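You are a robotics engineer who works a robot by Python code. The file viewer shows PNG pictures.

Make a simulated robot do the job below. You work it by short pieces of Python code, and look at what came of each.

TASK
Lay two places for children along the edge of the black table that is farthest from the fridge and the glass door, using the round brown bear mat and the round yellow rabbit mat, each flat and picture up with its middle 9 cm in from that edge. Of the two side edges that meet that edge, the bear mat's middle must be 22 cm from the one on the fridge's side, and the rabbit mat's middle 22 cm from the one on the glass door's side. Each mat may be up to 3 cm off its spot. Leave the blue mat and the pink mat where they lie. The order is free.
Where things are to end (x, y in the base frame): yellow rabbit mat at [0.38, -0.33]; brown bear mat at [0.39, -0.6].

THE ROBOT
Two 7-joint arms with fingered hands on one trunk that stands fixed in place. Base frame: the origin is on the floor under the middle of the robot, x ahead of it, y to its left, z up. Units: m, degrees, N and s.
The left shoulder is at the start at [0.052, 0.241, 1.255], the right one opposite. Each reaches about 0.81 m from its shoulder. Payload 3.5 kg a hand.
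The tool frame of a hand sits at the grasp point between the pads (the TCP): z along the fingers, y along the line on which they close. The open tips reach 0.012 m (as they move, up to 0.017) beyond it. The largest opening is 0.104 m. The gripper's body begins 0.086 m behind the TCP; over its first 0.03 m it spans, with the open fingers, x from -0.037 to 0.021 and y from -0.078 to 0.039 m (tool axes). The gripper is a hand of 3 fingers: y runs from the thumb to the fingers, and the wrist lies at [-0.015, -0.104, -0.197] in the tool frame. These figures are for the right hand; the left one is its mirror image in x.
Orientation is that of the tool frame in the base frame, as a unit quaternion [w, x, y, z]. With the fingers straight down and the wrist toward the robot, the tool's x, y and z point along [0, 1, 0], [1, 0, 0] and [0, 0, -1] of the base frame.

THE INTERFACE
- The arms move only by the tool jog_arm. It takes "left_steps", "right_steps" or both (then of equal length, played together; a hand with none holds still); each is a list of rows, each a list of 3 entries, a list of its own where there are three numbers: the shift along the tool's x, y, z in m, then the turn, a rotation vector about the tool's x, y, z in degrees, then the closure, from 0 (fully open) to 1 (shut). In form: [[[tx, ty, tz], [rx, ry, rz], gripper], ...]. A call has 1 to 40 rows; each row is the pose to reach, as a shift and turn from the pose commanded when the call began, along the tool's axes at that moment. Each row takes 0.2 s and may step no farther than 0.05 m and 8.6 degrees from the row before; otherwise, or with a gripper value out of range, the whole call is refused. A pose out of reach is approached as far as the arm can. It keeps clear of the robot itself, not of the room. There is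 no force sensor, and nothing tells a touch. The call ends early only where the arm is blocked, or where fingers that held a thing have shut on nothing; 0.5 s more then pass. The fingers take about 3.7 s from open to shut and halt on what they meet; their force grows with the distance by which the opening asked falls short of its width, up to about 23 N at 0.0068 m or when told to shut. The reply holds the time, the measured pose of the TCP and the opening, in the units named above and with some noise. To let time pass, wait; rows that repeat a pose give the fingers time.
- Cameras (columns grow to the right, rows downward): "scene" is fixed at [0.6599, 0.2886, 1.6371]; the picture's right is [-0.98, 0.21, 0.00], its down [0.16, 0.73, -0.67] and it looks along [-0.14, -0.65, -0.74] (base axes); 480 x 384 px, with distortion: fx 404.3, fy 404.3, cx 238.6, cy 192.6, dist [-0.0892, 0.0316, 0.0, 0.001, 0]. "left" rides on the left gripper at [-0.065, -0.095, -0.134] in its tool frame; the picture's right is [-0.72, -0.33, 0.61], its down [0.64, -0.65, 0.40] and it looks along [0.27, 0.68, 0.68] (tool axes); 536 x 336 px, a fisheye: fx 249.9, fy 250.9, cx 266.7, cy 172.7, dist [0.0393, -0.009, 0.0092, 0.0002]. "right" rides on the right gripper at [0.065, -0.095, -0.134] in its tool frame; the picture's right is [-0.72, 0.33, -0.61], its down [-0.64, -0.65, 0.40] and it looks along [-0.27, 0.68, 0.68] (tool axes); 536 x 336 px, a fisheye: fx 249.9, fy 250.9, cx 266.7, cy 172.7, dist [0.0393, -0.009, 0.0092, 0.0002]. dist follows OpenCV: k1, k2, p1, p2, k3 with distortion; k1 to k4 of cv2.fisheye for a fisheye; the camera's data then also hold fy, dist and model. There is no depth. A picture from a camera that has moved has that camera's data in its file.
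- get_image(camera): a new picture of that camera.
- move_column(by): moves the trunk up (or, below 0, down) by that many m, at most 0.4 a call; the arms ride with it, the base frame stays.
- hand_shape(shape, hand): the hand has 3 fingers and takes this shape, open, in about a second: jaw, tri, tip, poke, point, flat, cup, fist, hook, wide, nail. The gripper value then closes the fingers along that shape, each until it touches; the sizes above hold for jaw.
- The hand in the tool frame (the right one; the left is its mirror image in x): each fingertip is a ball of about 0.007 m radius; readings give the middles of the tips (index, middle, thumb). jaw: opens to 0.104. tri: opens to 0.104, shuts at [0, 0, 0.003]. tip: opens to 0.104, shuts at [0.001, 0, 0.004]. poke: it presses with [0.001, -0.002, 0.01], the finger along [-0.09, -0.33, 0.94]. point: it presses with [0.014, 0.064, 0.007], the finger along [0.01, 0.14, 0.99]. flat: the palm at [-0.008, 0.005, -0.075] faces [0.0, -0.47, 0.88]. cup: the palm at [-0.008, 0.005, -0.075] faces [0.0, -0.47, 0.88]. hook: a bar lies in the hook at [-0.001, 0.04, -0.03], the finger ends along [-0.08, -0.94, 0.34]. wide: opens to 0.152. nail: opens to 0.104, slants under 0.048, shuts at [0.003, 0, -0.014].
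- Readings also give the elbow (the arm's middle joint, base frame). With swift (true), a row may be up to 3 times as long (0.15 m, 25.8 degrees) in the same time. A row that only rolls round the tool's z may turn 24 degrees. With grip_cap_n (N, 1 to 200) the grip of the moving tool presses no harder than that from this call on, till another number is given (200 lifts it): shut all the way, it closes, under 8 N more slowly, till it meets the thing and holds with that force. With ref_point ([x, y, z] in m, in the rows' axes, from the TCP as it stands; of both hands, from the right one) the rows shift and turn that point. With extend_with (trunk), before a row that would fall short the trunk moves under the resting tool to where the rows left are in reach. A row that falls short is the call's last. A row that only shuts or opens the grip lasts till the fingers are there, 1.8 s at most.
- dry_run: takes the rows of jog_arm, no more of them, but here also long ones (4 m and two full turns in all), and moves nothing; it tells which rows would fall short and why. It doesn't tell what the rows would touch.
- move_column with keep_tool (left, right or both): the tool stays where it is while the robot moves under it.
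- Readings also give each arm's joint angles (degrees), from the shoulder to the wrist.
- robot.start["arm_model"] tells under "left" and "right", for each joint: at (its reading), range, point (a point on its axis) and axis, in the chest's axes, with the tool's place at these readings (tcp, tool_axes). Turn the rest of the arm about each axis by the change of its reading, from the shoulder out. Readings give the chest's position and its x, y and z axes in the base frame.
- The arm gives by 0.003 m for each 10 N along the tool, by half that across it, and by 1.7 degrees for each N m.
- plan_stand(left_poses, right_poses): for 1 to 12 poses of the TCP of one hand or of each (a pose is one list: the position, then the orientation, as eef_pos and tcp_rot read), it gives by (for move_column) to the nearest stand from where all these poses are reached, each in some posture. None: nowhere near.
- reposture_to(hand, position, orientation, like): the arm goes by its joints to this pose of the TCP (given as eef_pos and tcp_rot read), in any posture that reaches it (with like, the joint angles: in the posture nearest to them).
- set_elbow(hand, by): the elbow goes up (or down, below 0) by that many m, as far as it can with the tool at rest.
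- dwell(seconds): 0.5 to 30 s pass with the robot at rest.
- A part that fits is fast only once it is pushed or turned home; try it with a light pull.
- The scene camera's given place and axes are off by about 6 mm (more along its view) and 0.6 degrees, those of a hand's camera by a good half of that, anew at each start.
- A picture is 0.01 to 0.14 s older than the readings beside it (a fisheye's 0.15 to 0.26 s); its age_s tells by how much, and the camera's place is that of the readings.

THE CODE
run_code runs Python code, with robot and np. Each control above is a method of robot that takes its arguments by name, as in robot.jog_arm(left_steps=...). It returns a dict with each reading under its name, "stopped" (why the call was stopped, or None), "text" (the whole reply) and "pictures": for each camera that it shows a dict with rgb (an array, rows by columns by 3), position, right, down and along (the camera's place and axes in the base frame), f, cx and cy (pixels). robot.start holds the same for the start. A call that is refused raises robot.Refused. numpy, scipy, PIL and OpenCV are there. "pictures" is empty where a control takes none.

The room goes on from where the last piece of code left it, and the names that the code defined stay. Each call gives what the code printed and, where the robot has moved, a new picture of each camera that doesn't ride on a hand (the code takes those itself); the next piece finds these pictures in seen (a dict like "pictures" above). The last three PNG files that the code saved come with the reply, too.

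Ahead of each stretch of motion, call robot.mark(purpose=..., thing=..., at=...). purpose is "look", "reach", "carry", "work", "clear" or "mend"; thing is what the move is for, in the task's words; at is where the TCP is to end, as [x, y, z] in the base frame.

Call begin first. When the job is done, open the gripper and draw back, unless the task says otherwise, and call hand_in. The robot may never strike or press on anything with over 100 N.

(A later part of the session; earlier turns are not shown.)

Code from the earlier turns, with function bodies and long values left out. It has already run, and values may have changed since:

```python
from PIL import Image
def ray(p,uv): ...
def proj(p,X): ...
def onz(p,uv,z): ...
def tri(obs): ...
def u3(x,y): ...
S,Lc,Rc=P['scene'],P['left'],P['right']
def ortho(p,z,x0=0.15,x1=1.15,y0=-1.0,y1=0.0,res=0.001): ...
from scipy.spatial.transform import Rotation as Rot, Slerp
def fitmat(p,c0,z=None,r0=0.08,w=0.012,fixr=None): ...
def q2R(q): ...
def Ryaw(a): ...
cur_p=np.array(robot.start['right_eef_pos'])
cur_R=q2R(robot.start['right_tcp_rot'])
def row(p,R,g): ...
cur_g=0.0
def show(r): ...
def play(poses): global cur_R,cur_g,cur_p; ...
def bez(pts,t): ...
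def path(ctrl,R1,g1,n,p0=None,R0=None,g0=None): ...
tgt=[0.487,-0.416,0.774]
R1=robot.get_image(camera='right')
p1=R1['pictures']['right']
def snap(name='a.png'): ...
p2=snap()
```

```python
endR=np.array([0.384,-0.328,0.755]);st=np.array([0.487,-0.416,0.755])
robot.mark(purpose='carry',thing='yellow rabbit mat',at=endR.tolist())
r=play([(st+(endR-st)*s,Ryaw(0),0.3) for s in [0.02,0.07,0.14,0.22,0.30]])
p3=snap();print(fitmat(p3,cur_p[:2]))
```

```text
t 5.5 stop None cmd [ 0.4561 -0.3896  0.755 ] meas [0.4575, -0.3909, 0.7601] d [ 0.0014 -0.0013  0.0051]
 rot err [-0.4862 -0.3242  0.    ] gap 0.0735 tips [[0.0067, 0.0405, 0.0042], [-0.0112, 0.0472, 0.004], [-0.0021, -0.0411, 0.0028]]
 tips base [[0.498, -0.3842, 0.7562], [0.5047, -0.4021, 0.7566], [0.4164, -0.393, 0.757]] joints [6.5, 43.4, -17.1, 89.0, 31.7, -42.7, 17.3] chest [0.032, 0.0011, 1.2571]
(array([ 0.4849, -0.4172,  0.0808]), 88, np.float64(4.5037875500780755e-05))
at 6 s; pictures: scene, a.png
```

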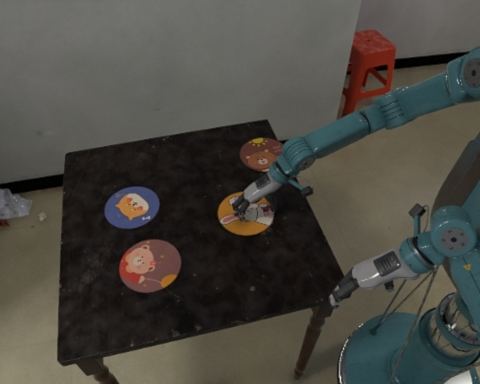

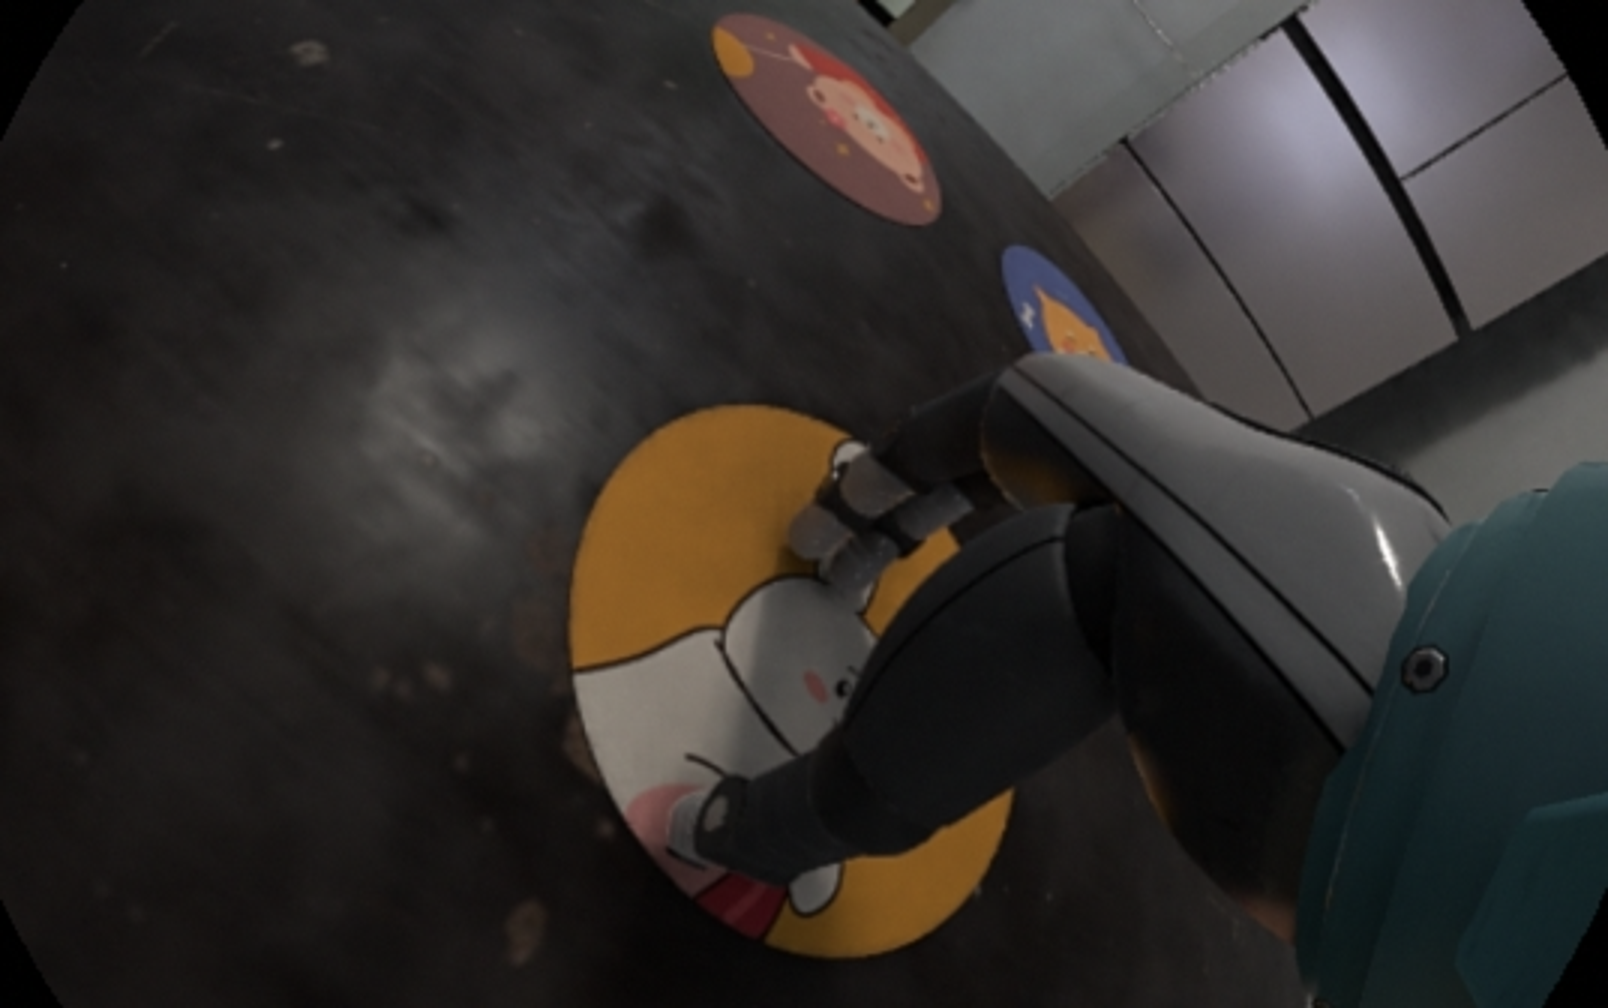

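```python
def avg(cam,n=6):
    ps=[robot.get_image(camera=cam)['pictures'][cam] for i in range(n)]
    p=dict(ps[0]);p['rgb']=np.mean([q['rgb'] for q in ps],0).round().astype(np.uint8)
    p['sd']=np.std([q['position'] for q in ps],0)
    for k in ['position','right','down','along']: p[k]=np.mean([q[k] for q in ps],0)
    return p
pa=avg('right');print(pa['position'],pa['sd'])
def crop(p,x0,y0,x1,y1,s=10,g=0.6):
    a=p['rgb'][y0:y1,x0:x1];a=(255*(a/255.)**g).astype(np.uint8)
    return Image.fromarray(a).resize(((x1-x0)*s,(y1-y0)*s),Image.BICUBIC)
crop(pa,180,125,340,325,6).save('a.png')
pl=avg('left')
a=crop(pl,190,125,280,200,10);b=crop(pl,250,245,340,320,10)
w=Image.new('RGB',(1800,750));w.paste(a,(0,0));w.paste(b,(900,0));w.save('b.png')
ps=avg('scene')
a=crop(ps,215,170,285,240,12);b=crop(ps,315,255,385,325,12)
w=Image.new('RGB',(1680,840));w.paste(a,(0,0));w.paste(b,(840,0));w.save('c.png')
```

```text
[ 0.3628 -0.3277  0.8938] [0. 0. 0.]
at 6 s; pictures: a.png, b.png, c.png
```

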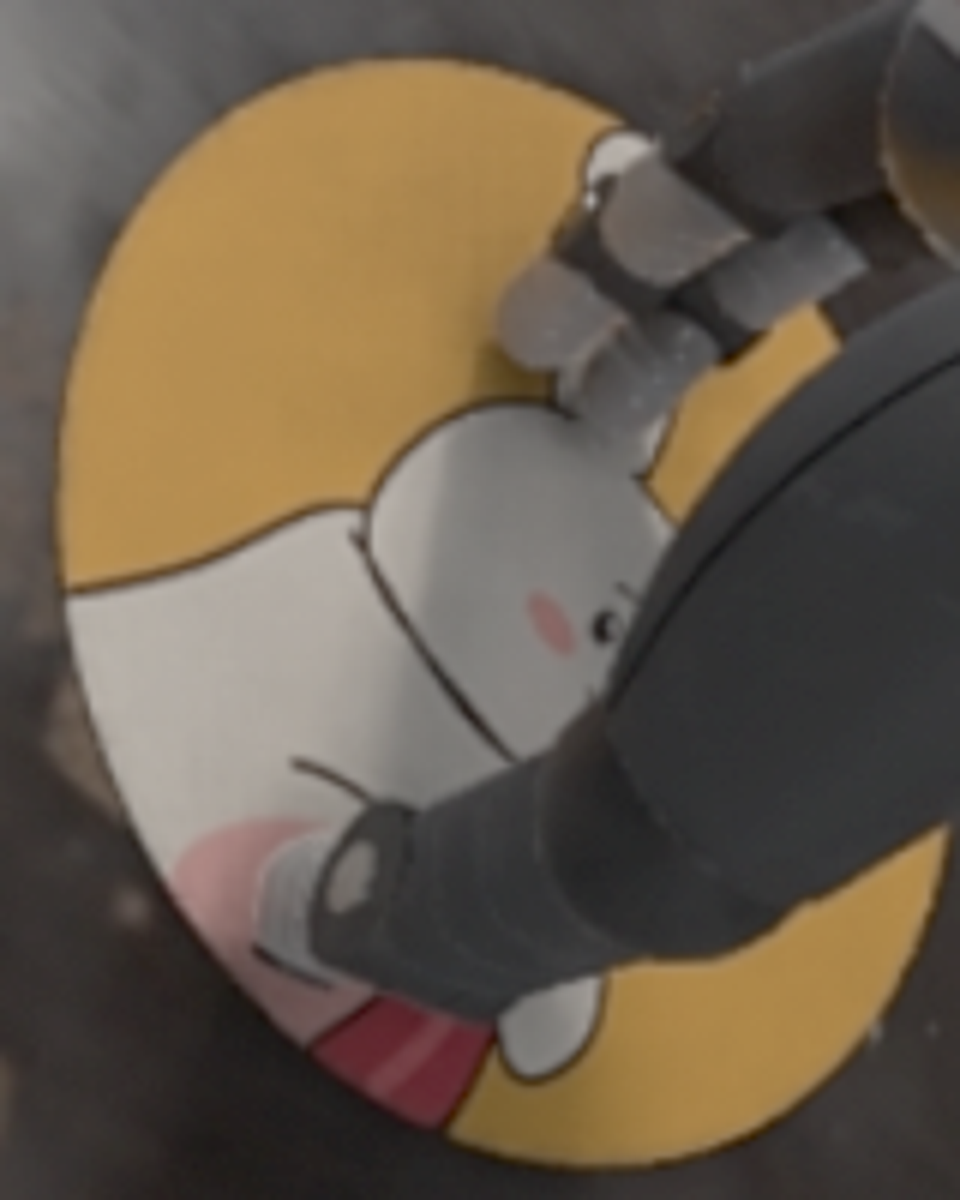

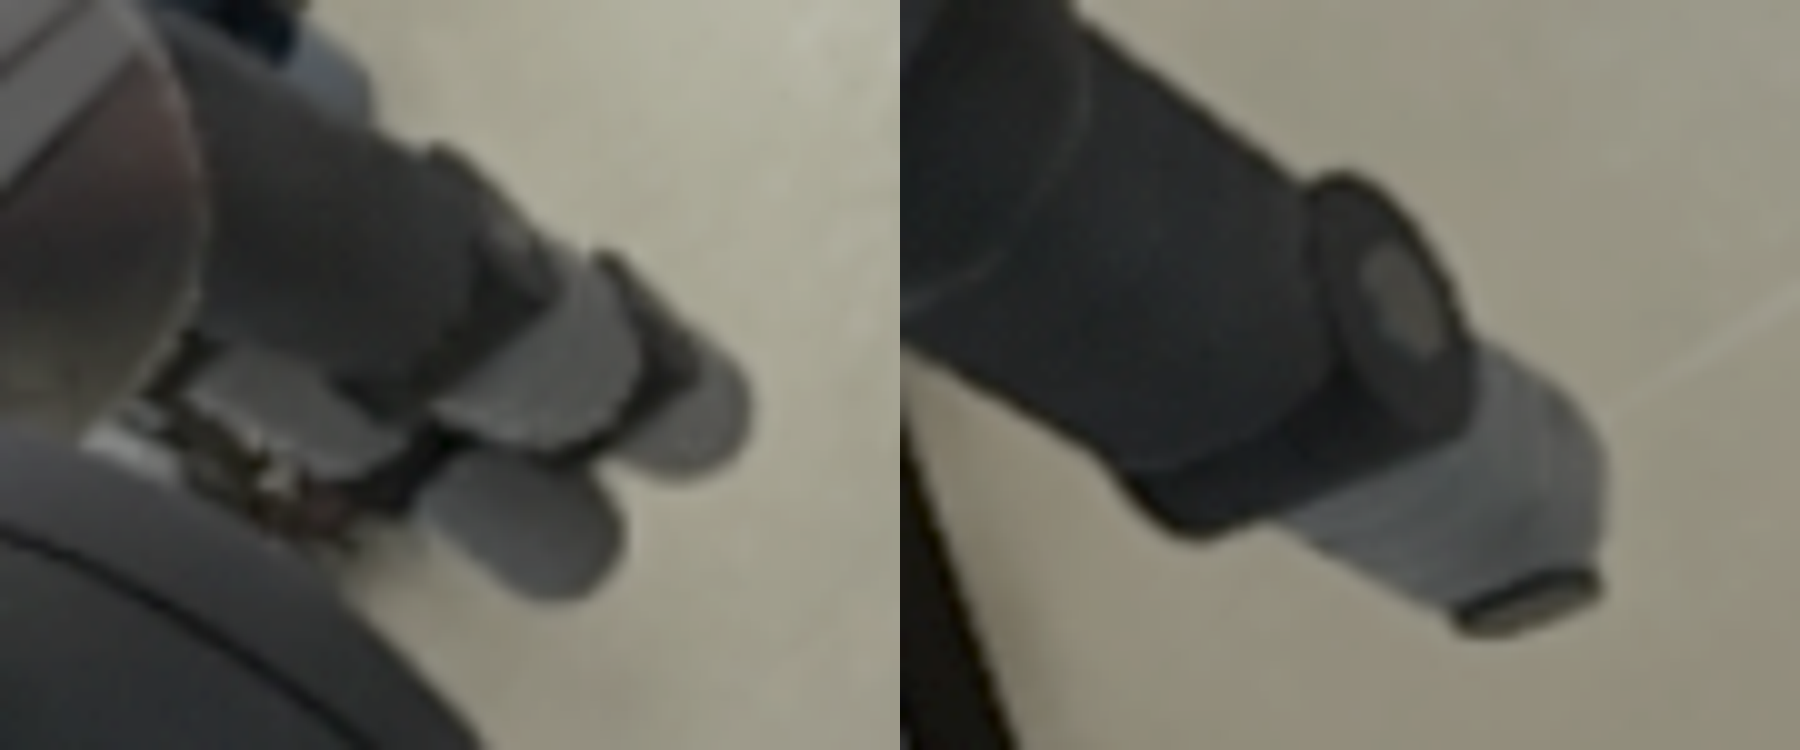

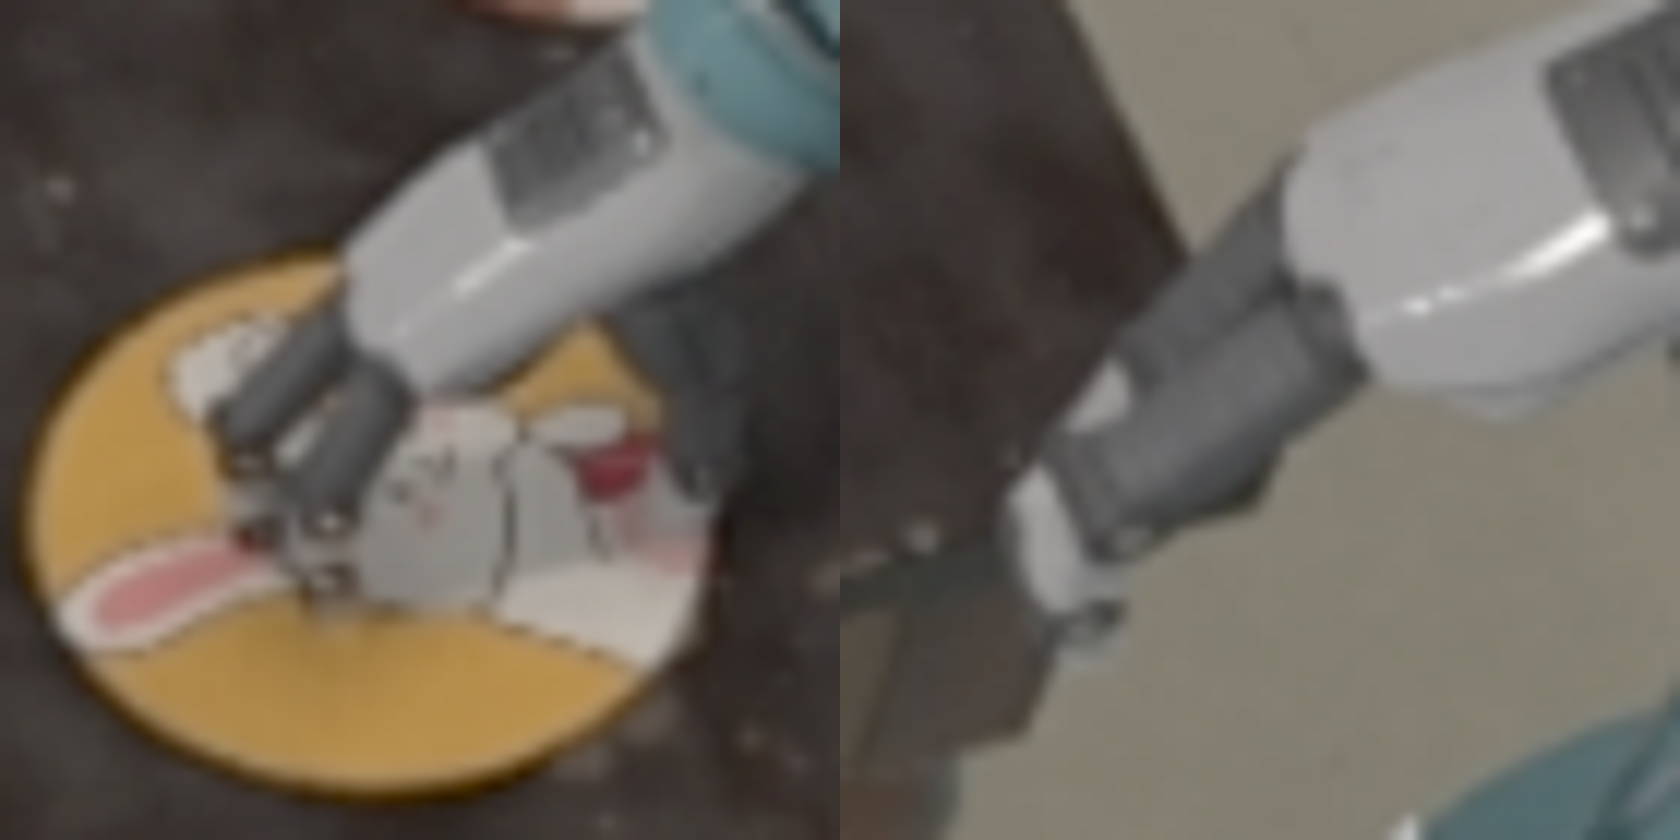

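```python
print(robot.dry_run(right_steps=[row([0.385,-0.414,0.79],Ryaw(0),0),row([0.385,-0.414,0.735],Ryaw(0),0),row([0.28,-0.326,0.735],Ryaw(0),0),row([0.28,-0.326,0.77],Ryaw(0),0),row([0.275,-0.64,0.77],Ryaw(0),0),row([0.275,-0.64,0.735],Ryaw(0),0)])['text'])
robot.mark(purpose='mend',thing='yellow rabbit mat',at=[0.39,-0.414,0.785])
r=play(path([[0.456,-0.39,0.795],[0.39,-0.414,0.785]],Ryaw(0),0.15,6))
r=robot.hand_shape(shape='flat',hand='right');cur_g=0.0;show(r)
p4=snap();print(fitmat(p4,(0.485,-0.416)))
print(proj(p4,q2R(r['right_tcp_rot']).apply(r['right_fingertips'])+r['right_eef_pos'])*3+1)
crop(avg('scene'),205,150,325,250,9).save('b.png')
```

```text
every row is in reach
right fingertips at the last pose, as now bent (base frame): [[0.316, -0.634, 0.731], [0.322, -0.651, 0.731], [0.234, -0.641, 0.732]]
t 7.1 stop None cmd [ 0.39  -0.414  0.785] meas [0.3908, -0.415, 0.7847] d [ 0.0008 -0.001  -0.0003]
 rot err [-0.081  0.081 -0.081] gap 0.0874 tips [[0.0059, 0.0512, 0.0042], [-0.0103, 0.0512, 0.0041], [0.0002, -0.0519, 0.003]]
 tips base [[0.442, -0.409, 0.7806], [0.442, -0.4252, 0.7807], [0.3389, -0.4149, 0.7816]] joints [-12.3, 52.8, -7.0, 103.2, 33.6, -40.4, 23.0] chest [0.0325, -0.0006, 1.2577]
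t 8.0 stop None cmd [ 0.39  -0.414  0.785] meas [0.391, -0.415, 0.7847] d [ 0.001  -0.001  -0.0003]
 rot err [ 0.     0.    -0.081] gap 0.0959 tips [[0.0109, 0.0948, -0.0225], [-0.0112, 0.101, -0.0145], [0.0486, 0.0513, -0.0434]]
 tips base [[0.4858, -0.404, 0.8072], [0.492, -0.4261, 0.7992], [0.4422, -0.3663, 0.8281]] joints [-12.1, 52.8, -7.1, 103.2, 33.7, -40.6, 23.0] chest [0.0325, -0.0006, 1.2577]
(array([ 0.4883, -0.4172,  0.081 ]), 87, np.float64(0.00020214709424738742))
[[904.9711 371.9397]
 [938.888  423.1442]
 [813.1558 307.3941]]
at 8 s; pictures: scene, a.png, b.png
```

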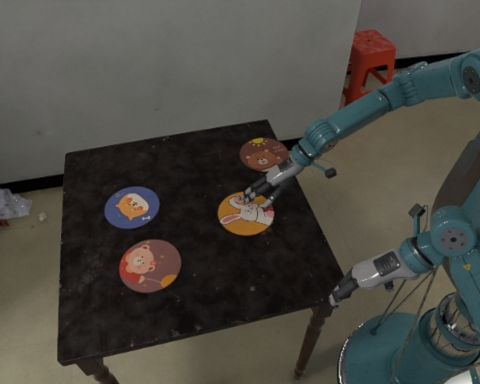

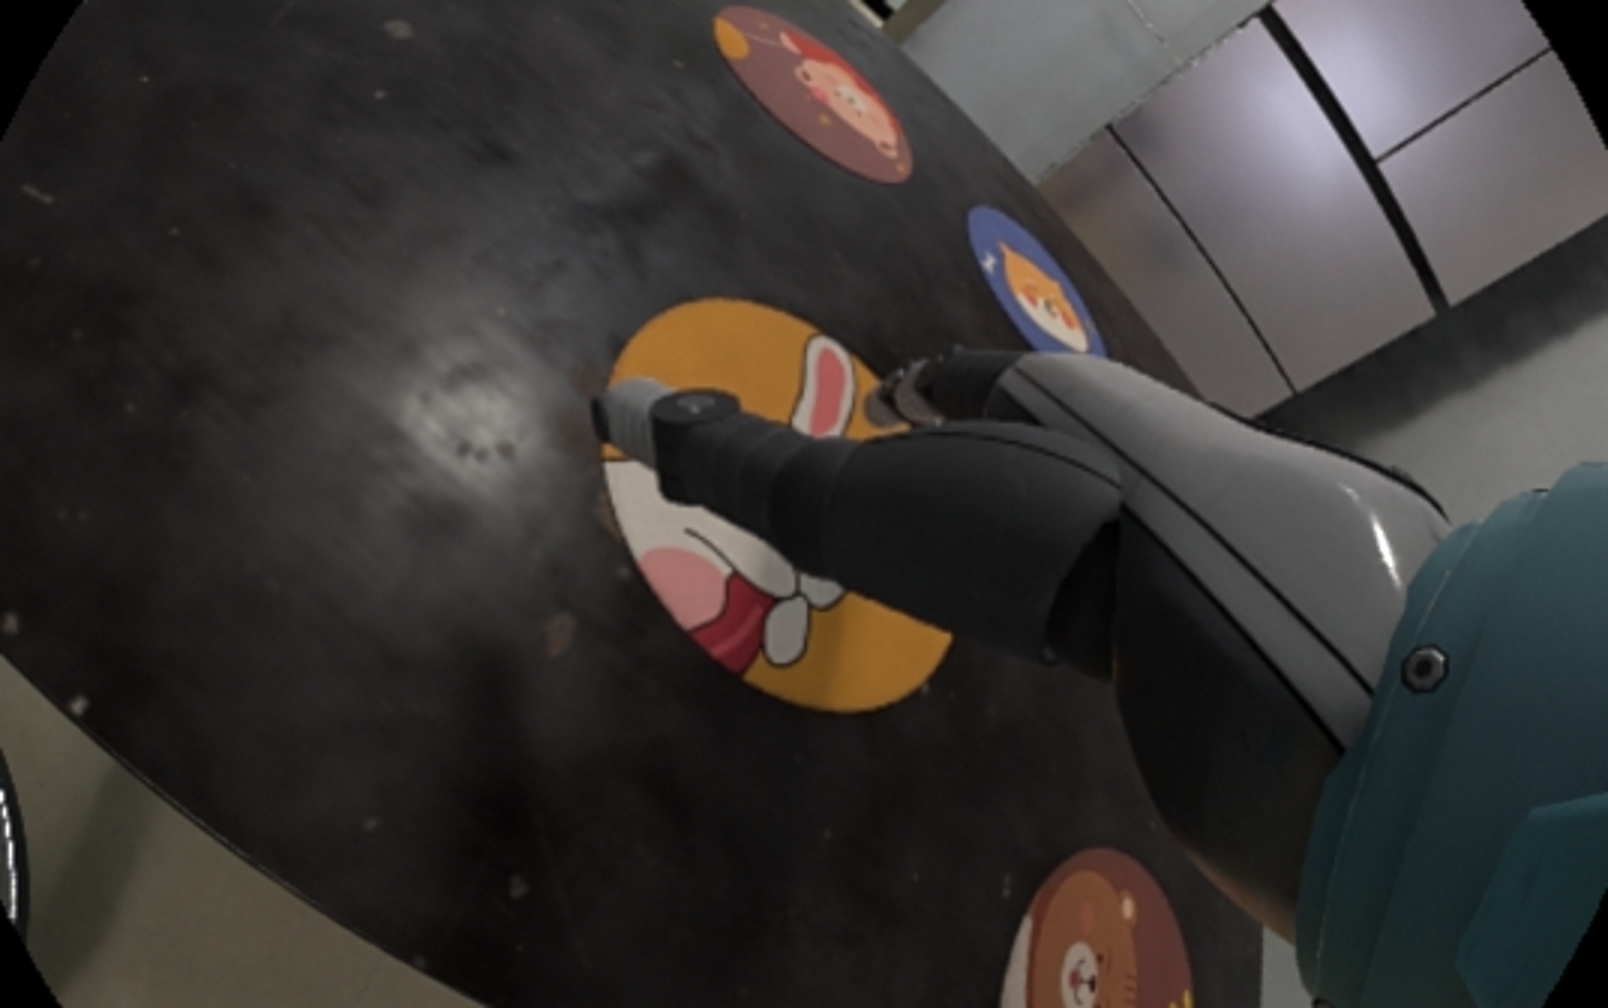

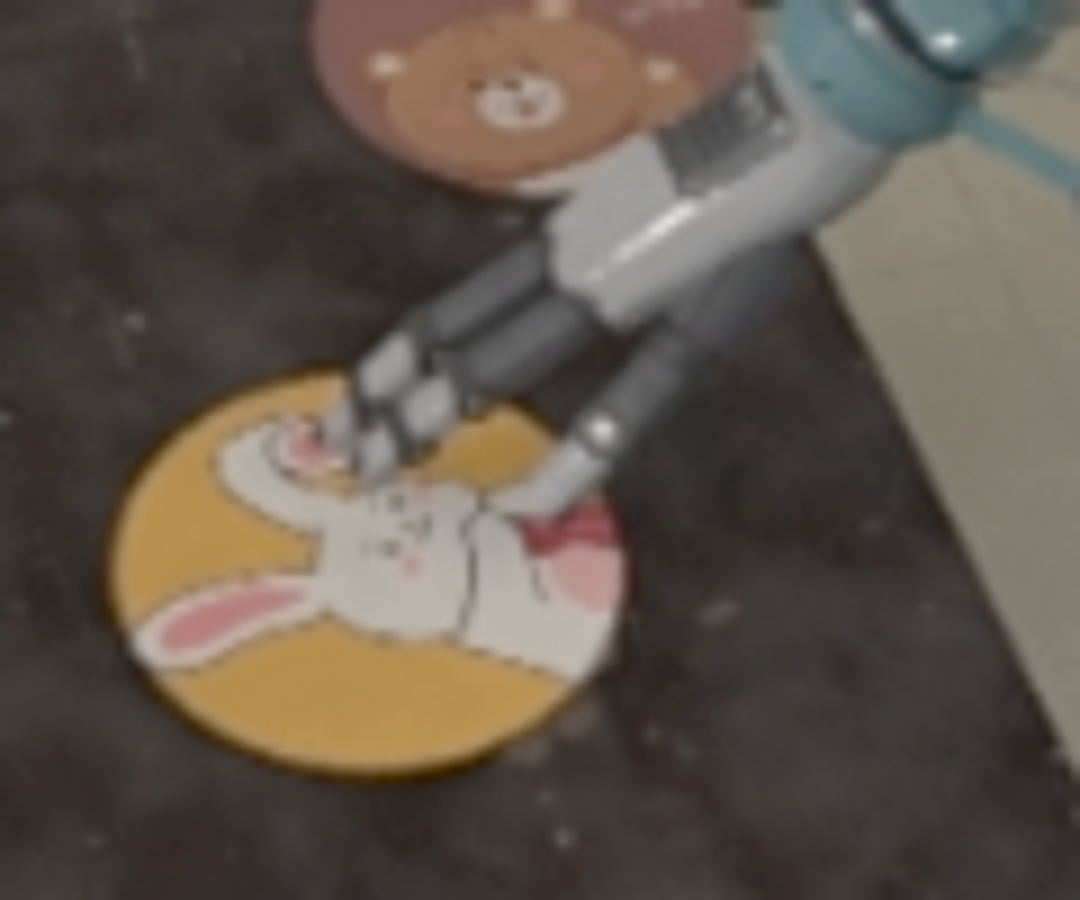

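```python
d=robot.dry_run(right_steps=[row(cur_p,cur_R,0)]);print(d['text'],d.keys())
p4=snap();print(p4['position'],fitmat(p4,(0.485,-0.416)))
ps=avg('scene');crop(ps,205,150,325,250,9).save('b.png')
pl=avg('left');crop(pl,400,0,536,100,8).save('c.png')
```

```text
every row is in reach
right fingertips at the last pose, as now bent (base frame): [[0.485, -0.403, 0.808], [0.491, -0.425, 0.799], [0.441, -0.365, 0.829]] dict_keys(['stopped', 'text', 'every row is in reach', 'right fingertips at the last pose, as now bent (base frame)', 'pictures'])
[ 0.2962 -0.35    0.9199] (array([ 0.4884, -0.4172,  0.081 ]), 87, np.float64(0.00020049252633827508))
at 8 s; pictures: scene, a.png, b.png, c.png
```

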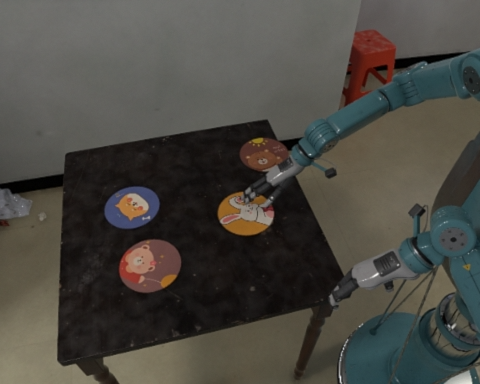

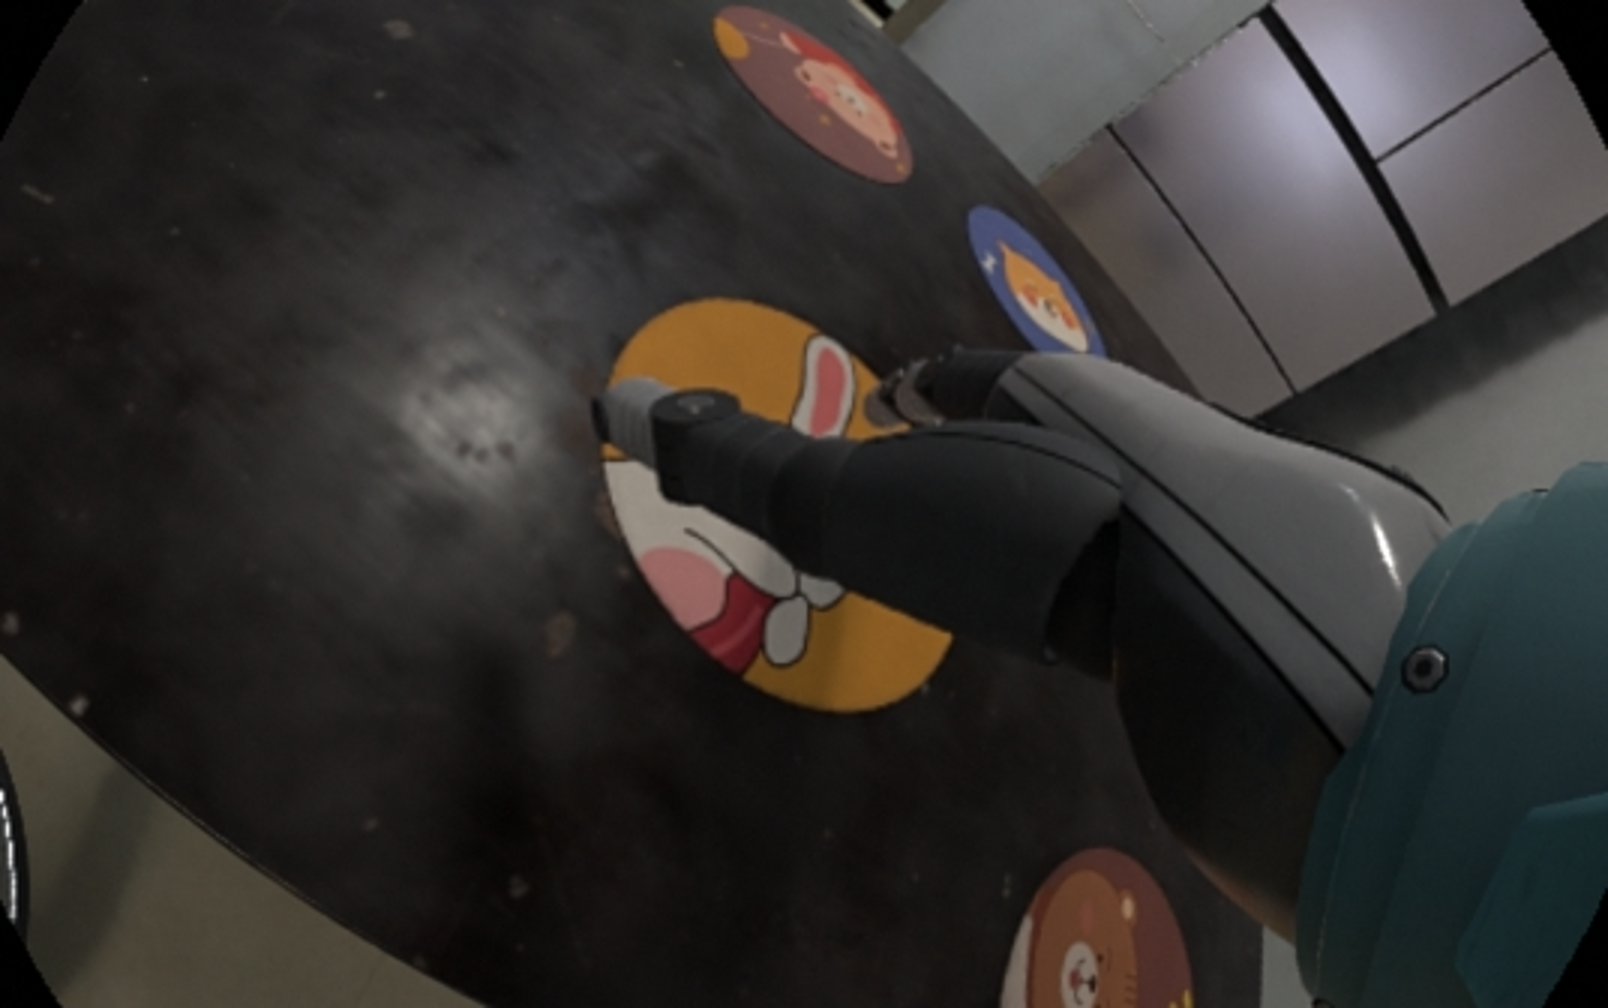

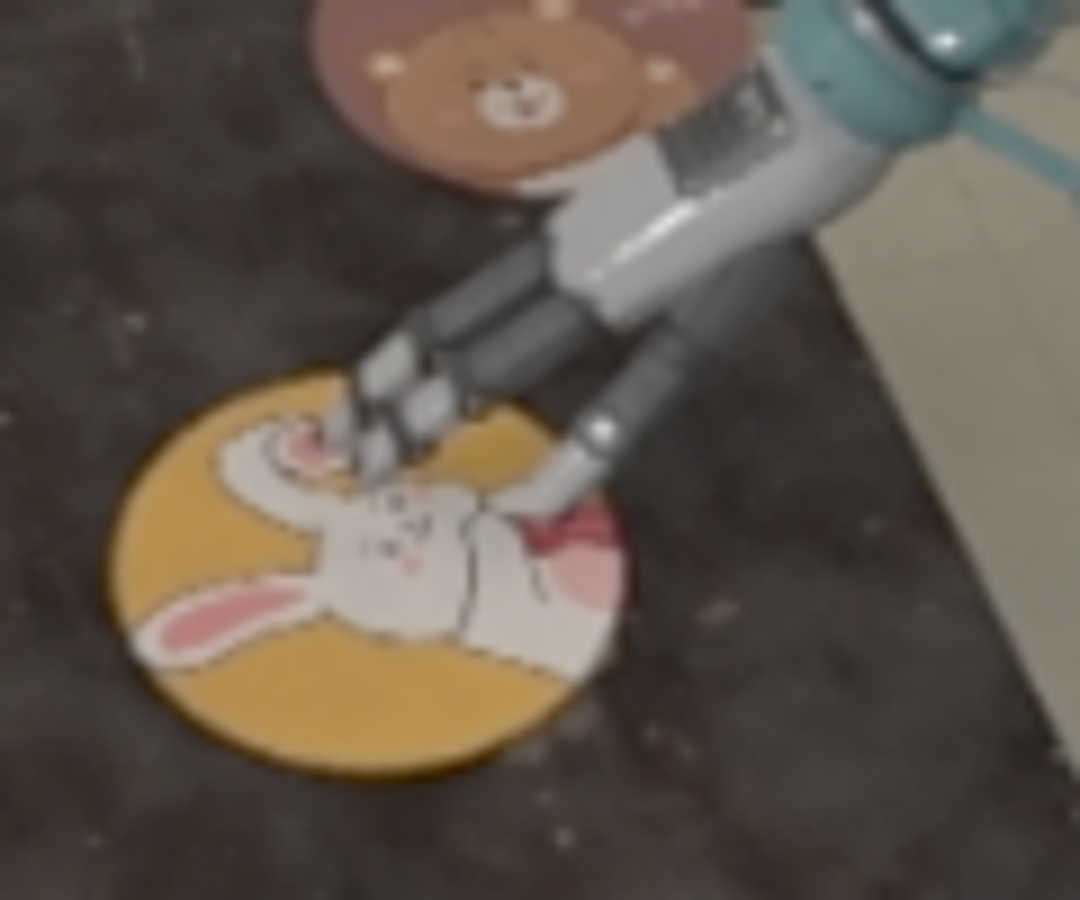

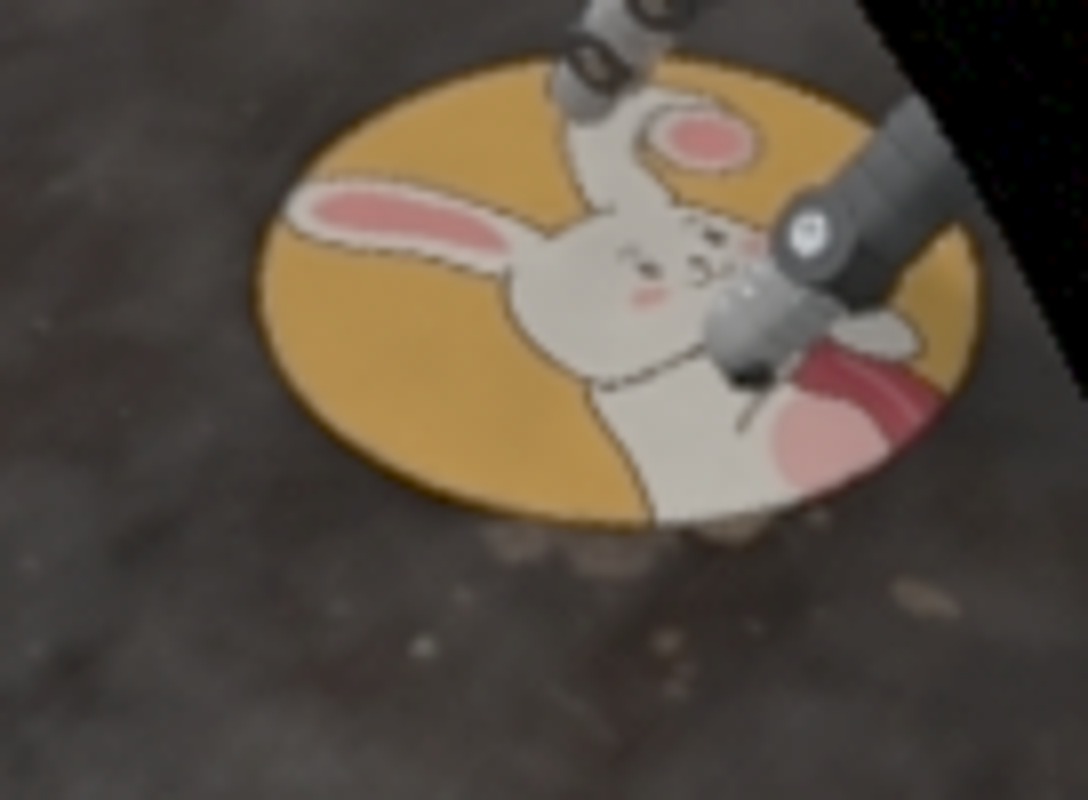

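```python
robot.mark(purpose='reach',thing='yellow rabbit mat',at=[0.38,-0.405,0.732])
r=play(path([[0.381,-0.406,0.77],[0.38,-0.405,0.744]],Ryaw(0),0.0,5))
p5=snap();print(p5['position'],fitmat(p5,(0.485,-0.416)))
ps=avg('scene');crop(ps,205,150,325,250,9).save('b.png')
pl=avg('left');crop(pl,400,0,536,100,8).save('c.png')
```

```text
t 9.4 stop None cmd [ 0.38  -0.405  0.744] meas [0.3802, -0.4038, 0.7448] d [0.0002 0.0012 0.0008]
 rot err [0. 0. 0.] gap 0.0001 tips [[0.012, 0.0958, -0.0249], [-0.0106, 0.1076, -0.02], [0.0411, 0.0559, -0.0465]]
 tips base [[0.476, -0.3918, 0.7697], [0.4878, -0.4144, 0.7648], [0.4361, -0.3627, 0.7913]] joints [-11.4, 47.5, -10.1, 97.9, 29.3, -36.3, 21.6] chest [0.0325, -0.0006, 1.2577]
[ 0.2862 -0.3398  0.8782] (array([ 0.4836, -0.4158,  0.079 ]), 83, np.float64(0.00019473924525496844))
at 9 s; pictures: scene, a.png, b.png, c.png
```

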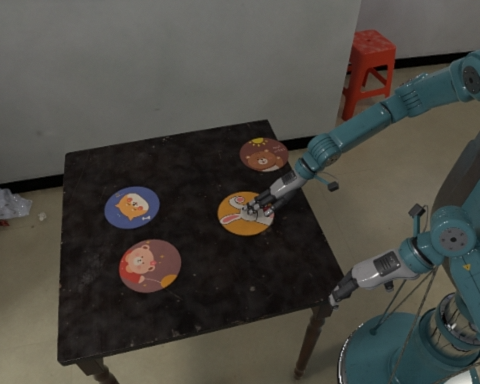

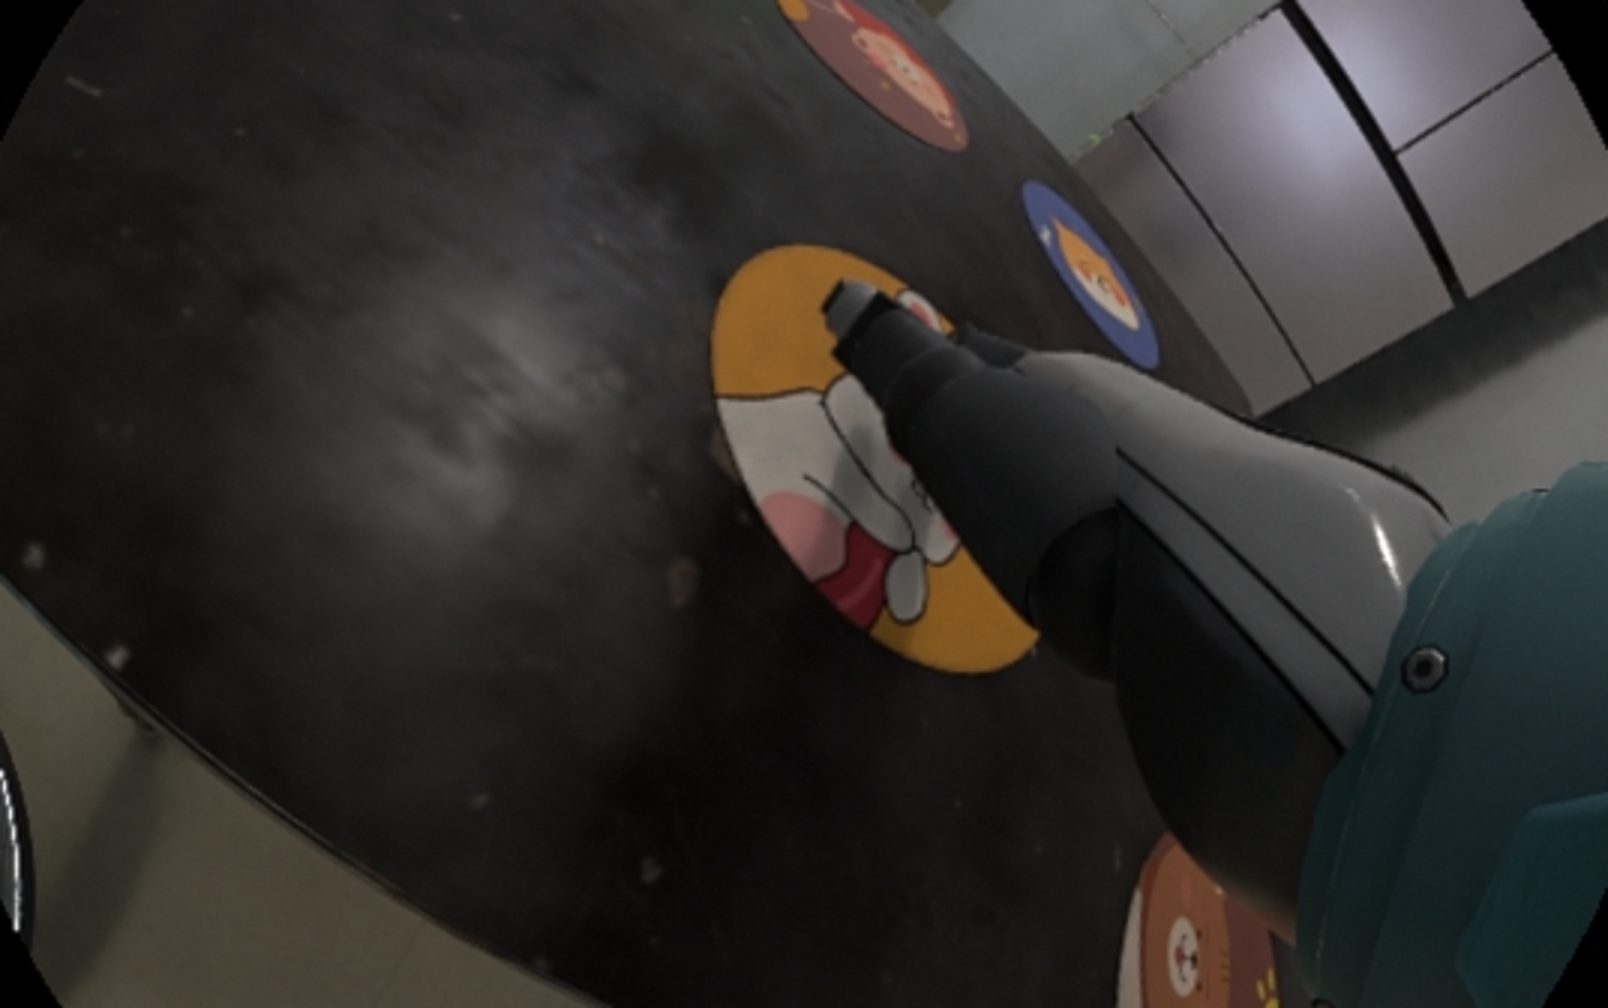

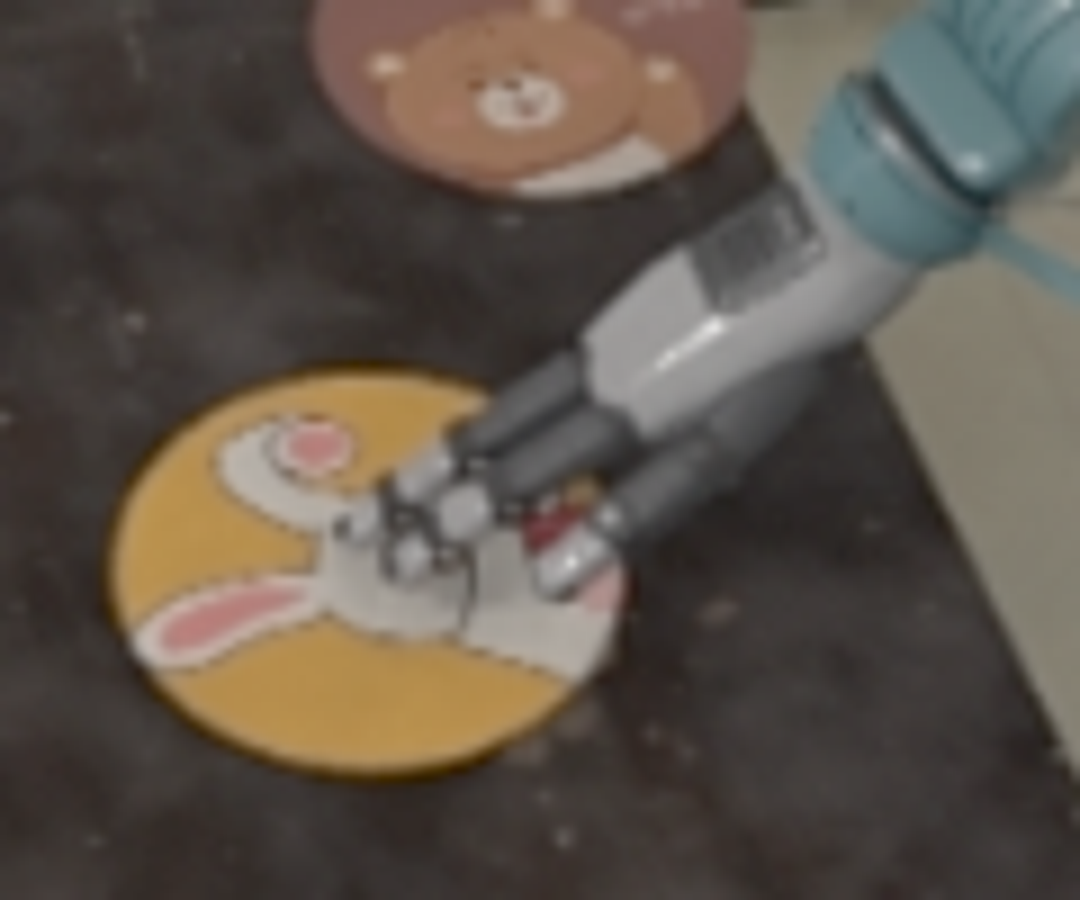

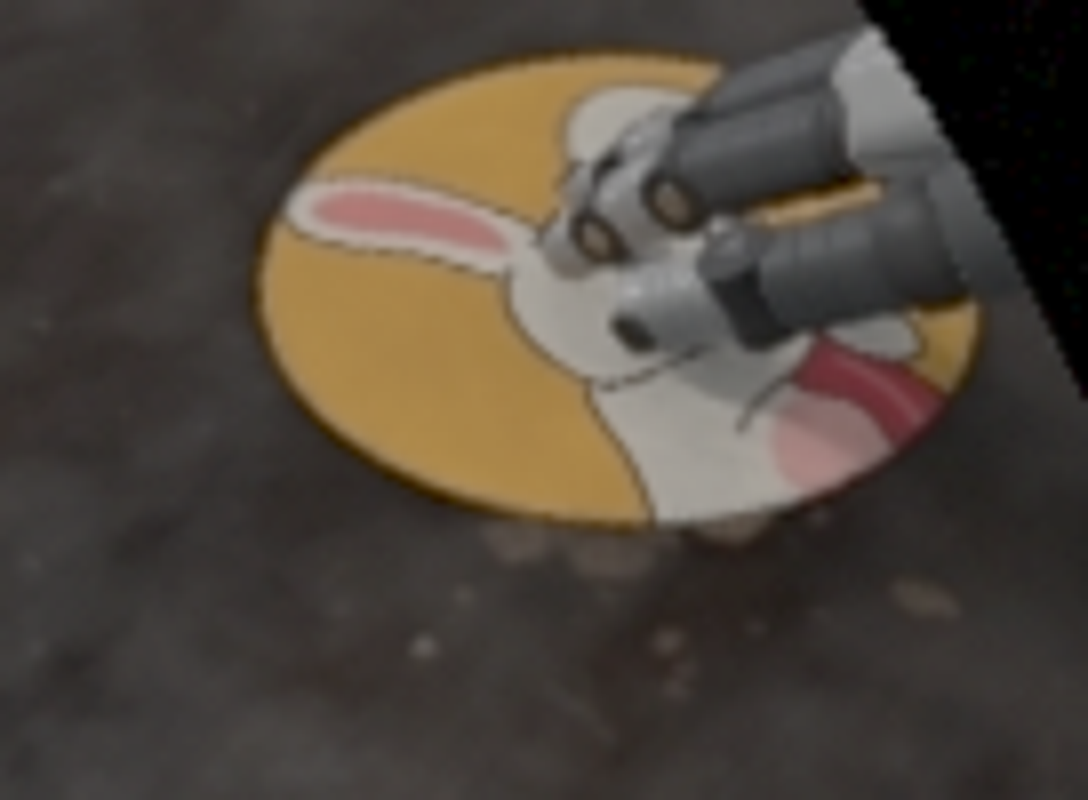

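```python
robot.mark(purpose='reach',thing='yellow rabbit mat',at=[0.38,-0.405,0.729])
r=play([([0.38,-0.405,z],Ryaw(0),0.0) for z in [0.739,0.734,0.731,0.729]])
pl=avg('left');crop(pl,400,0,536,100,8).save('c.png')
```

```text
t 10.5 stop None cmd [ 0.38  -0.405  0.729] meas [0.3801, -0.405, 0.7306] d [0.0001 0.     0.0016]
 rot err [-0.3239 -0.162   0.081 ] gap 0.0001 tips [[0.012, 0.0958, -0.0249], [-0.0107, 0.1092, -0.0224], [0.0411, 0.0559, -0.0465]]
 tips base [[0.4758, -0.3931, 0.756], [0.4892, -0.4158, 0.7536], [0.4358, -0.3638, 0.7773]] joints [-10.4, 46.2, -11.3, 94.9, 28.9, -34.0, 20.6] chest [0.0324, -0.0005, 1.2578]
at 11 s; pictures: scene, c.png
```

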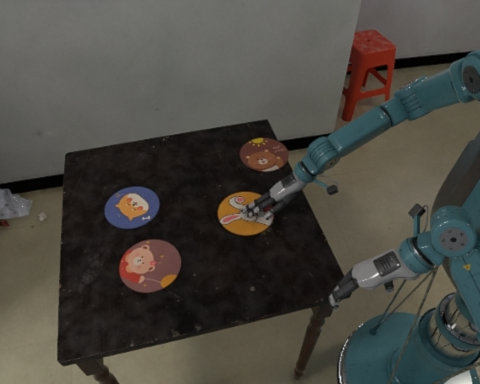

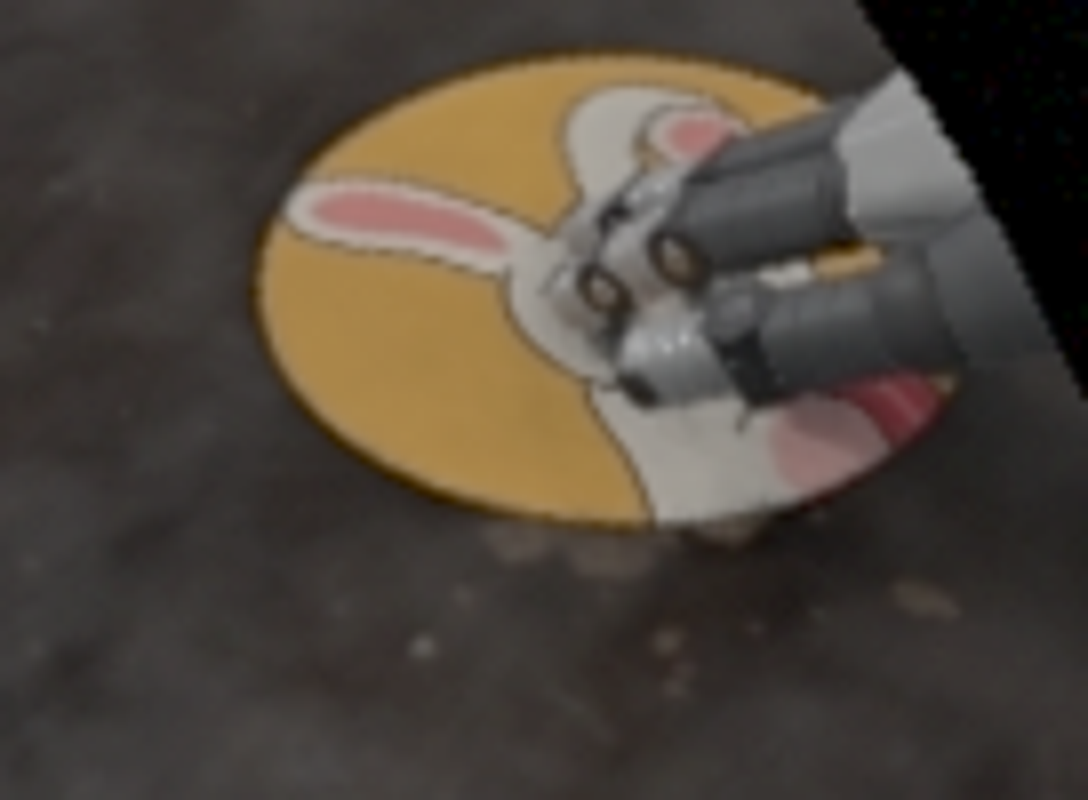

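```python
st=np.array([0.38,-0.405,0.7275]);endR=st+[0.384-0.486,-0.328+0.416,0]
robot.mark(purpose='carry',thing='yellow rabbit mat',at=endR.tolist())
r=play([(st+(endR-st)*s,Ryaw(0),0.0) for s in [0.02,0.07,0.14,0.22,0.28]])
p6=snap();ps=avg('scene');pl=avg('left')
for p in (p6,ps,pl): print(fitmat(p,cur_p[:2]+[0.106,-0.011]))
crop(pl,400,0,536,100,8).save('c.png')
```

```text
t 12.0 stop None cmd [ 0.3514 -0.3804  0.7275] meas [0.3529, -0.3811, 0.7309] d [ 0.0015 -0.0007  0.0034]
 rot err [-0.6479 -0.162   0.2429] gap 0.0001 tips [[0.012, 0.0958, -0.0249], [-0.011, 0.1076, -0.0216], [0.0411, 0.0559, -0.0465]]
 tips base [[0.4485, -0.3694, 0.7568], [0.4602, -0.3925, 0.7537], [0.4084, -0.3401, 0.7779]] joints [-17.3, 42.7, -7.8, 101.6, 21.5, -35.7, 24.0] chest [0.0324, -0.0005, 1.2578]
(array([ 0.3471, -0.3765,  0.0771]), 2, np.float64(3.9571596832654876e-08))
(array([ 0.4853, -0.4188,  0.0799]), 100, np.float64(0.00036186938680903696))
(array([ 0.4861, -0.4104,  0.0795]), 39, np.float64(0.00017512805835638579))
at 12 s; pictures: scene, a.png, c.png
```

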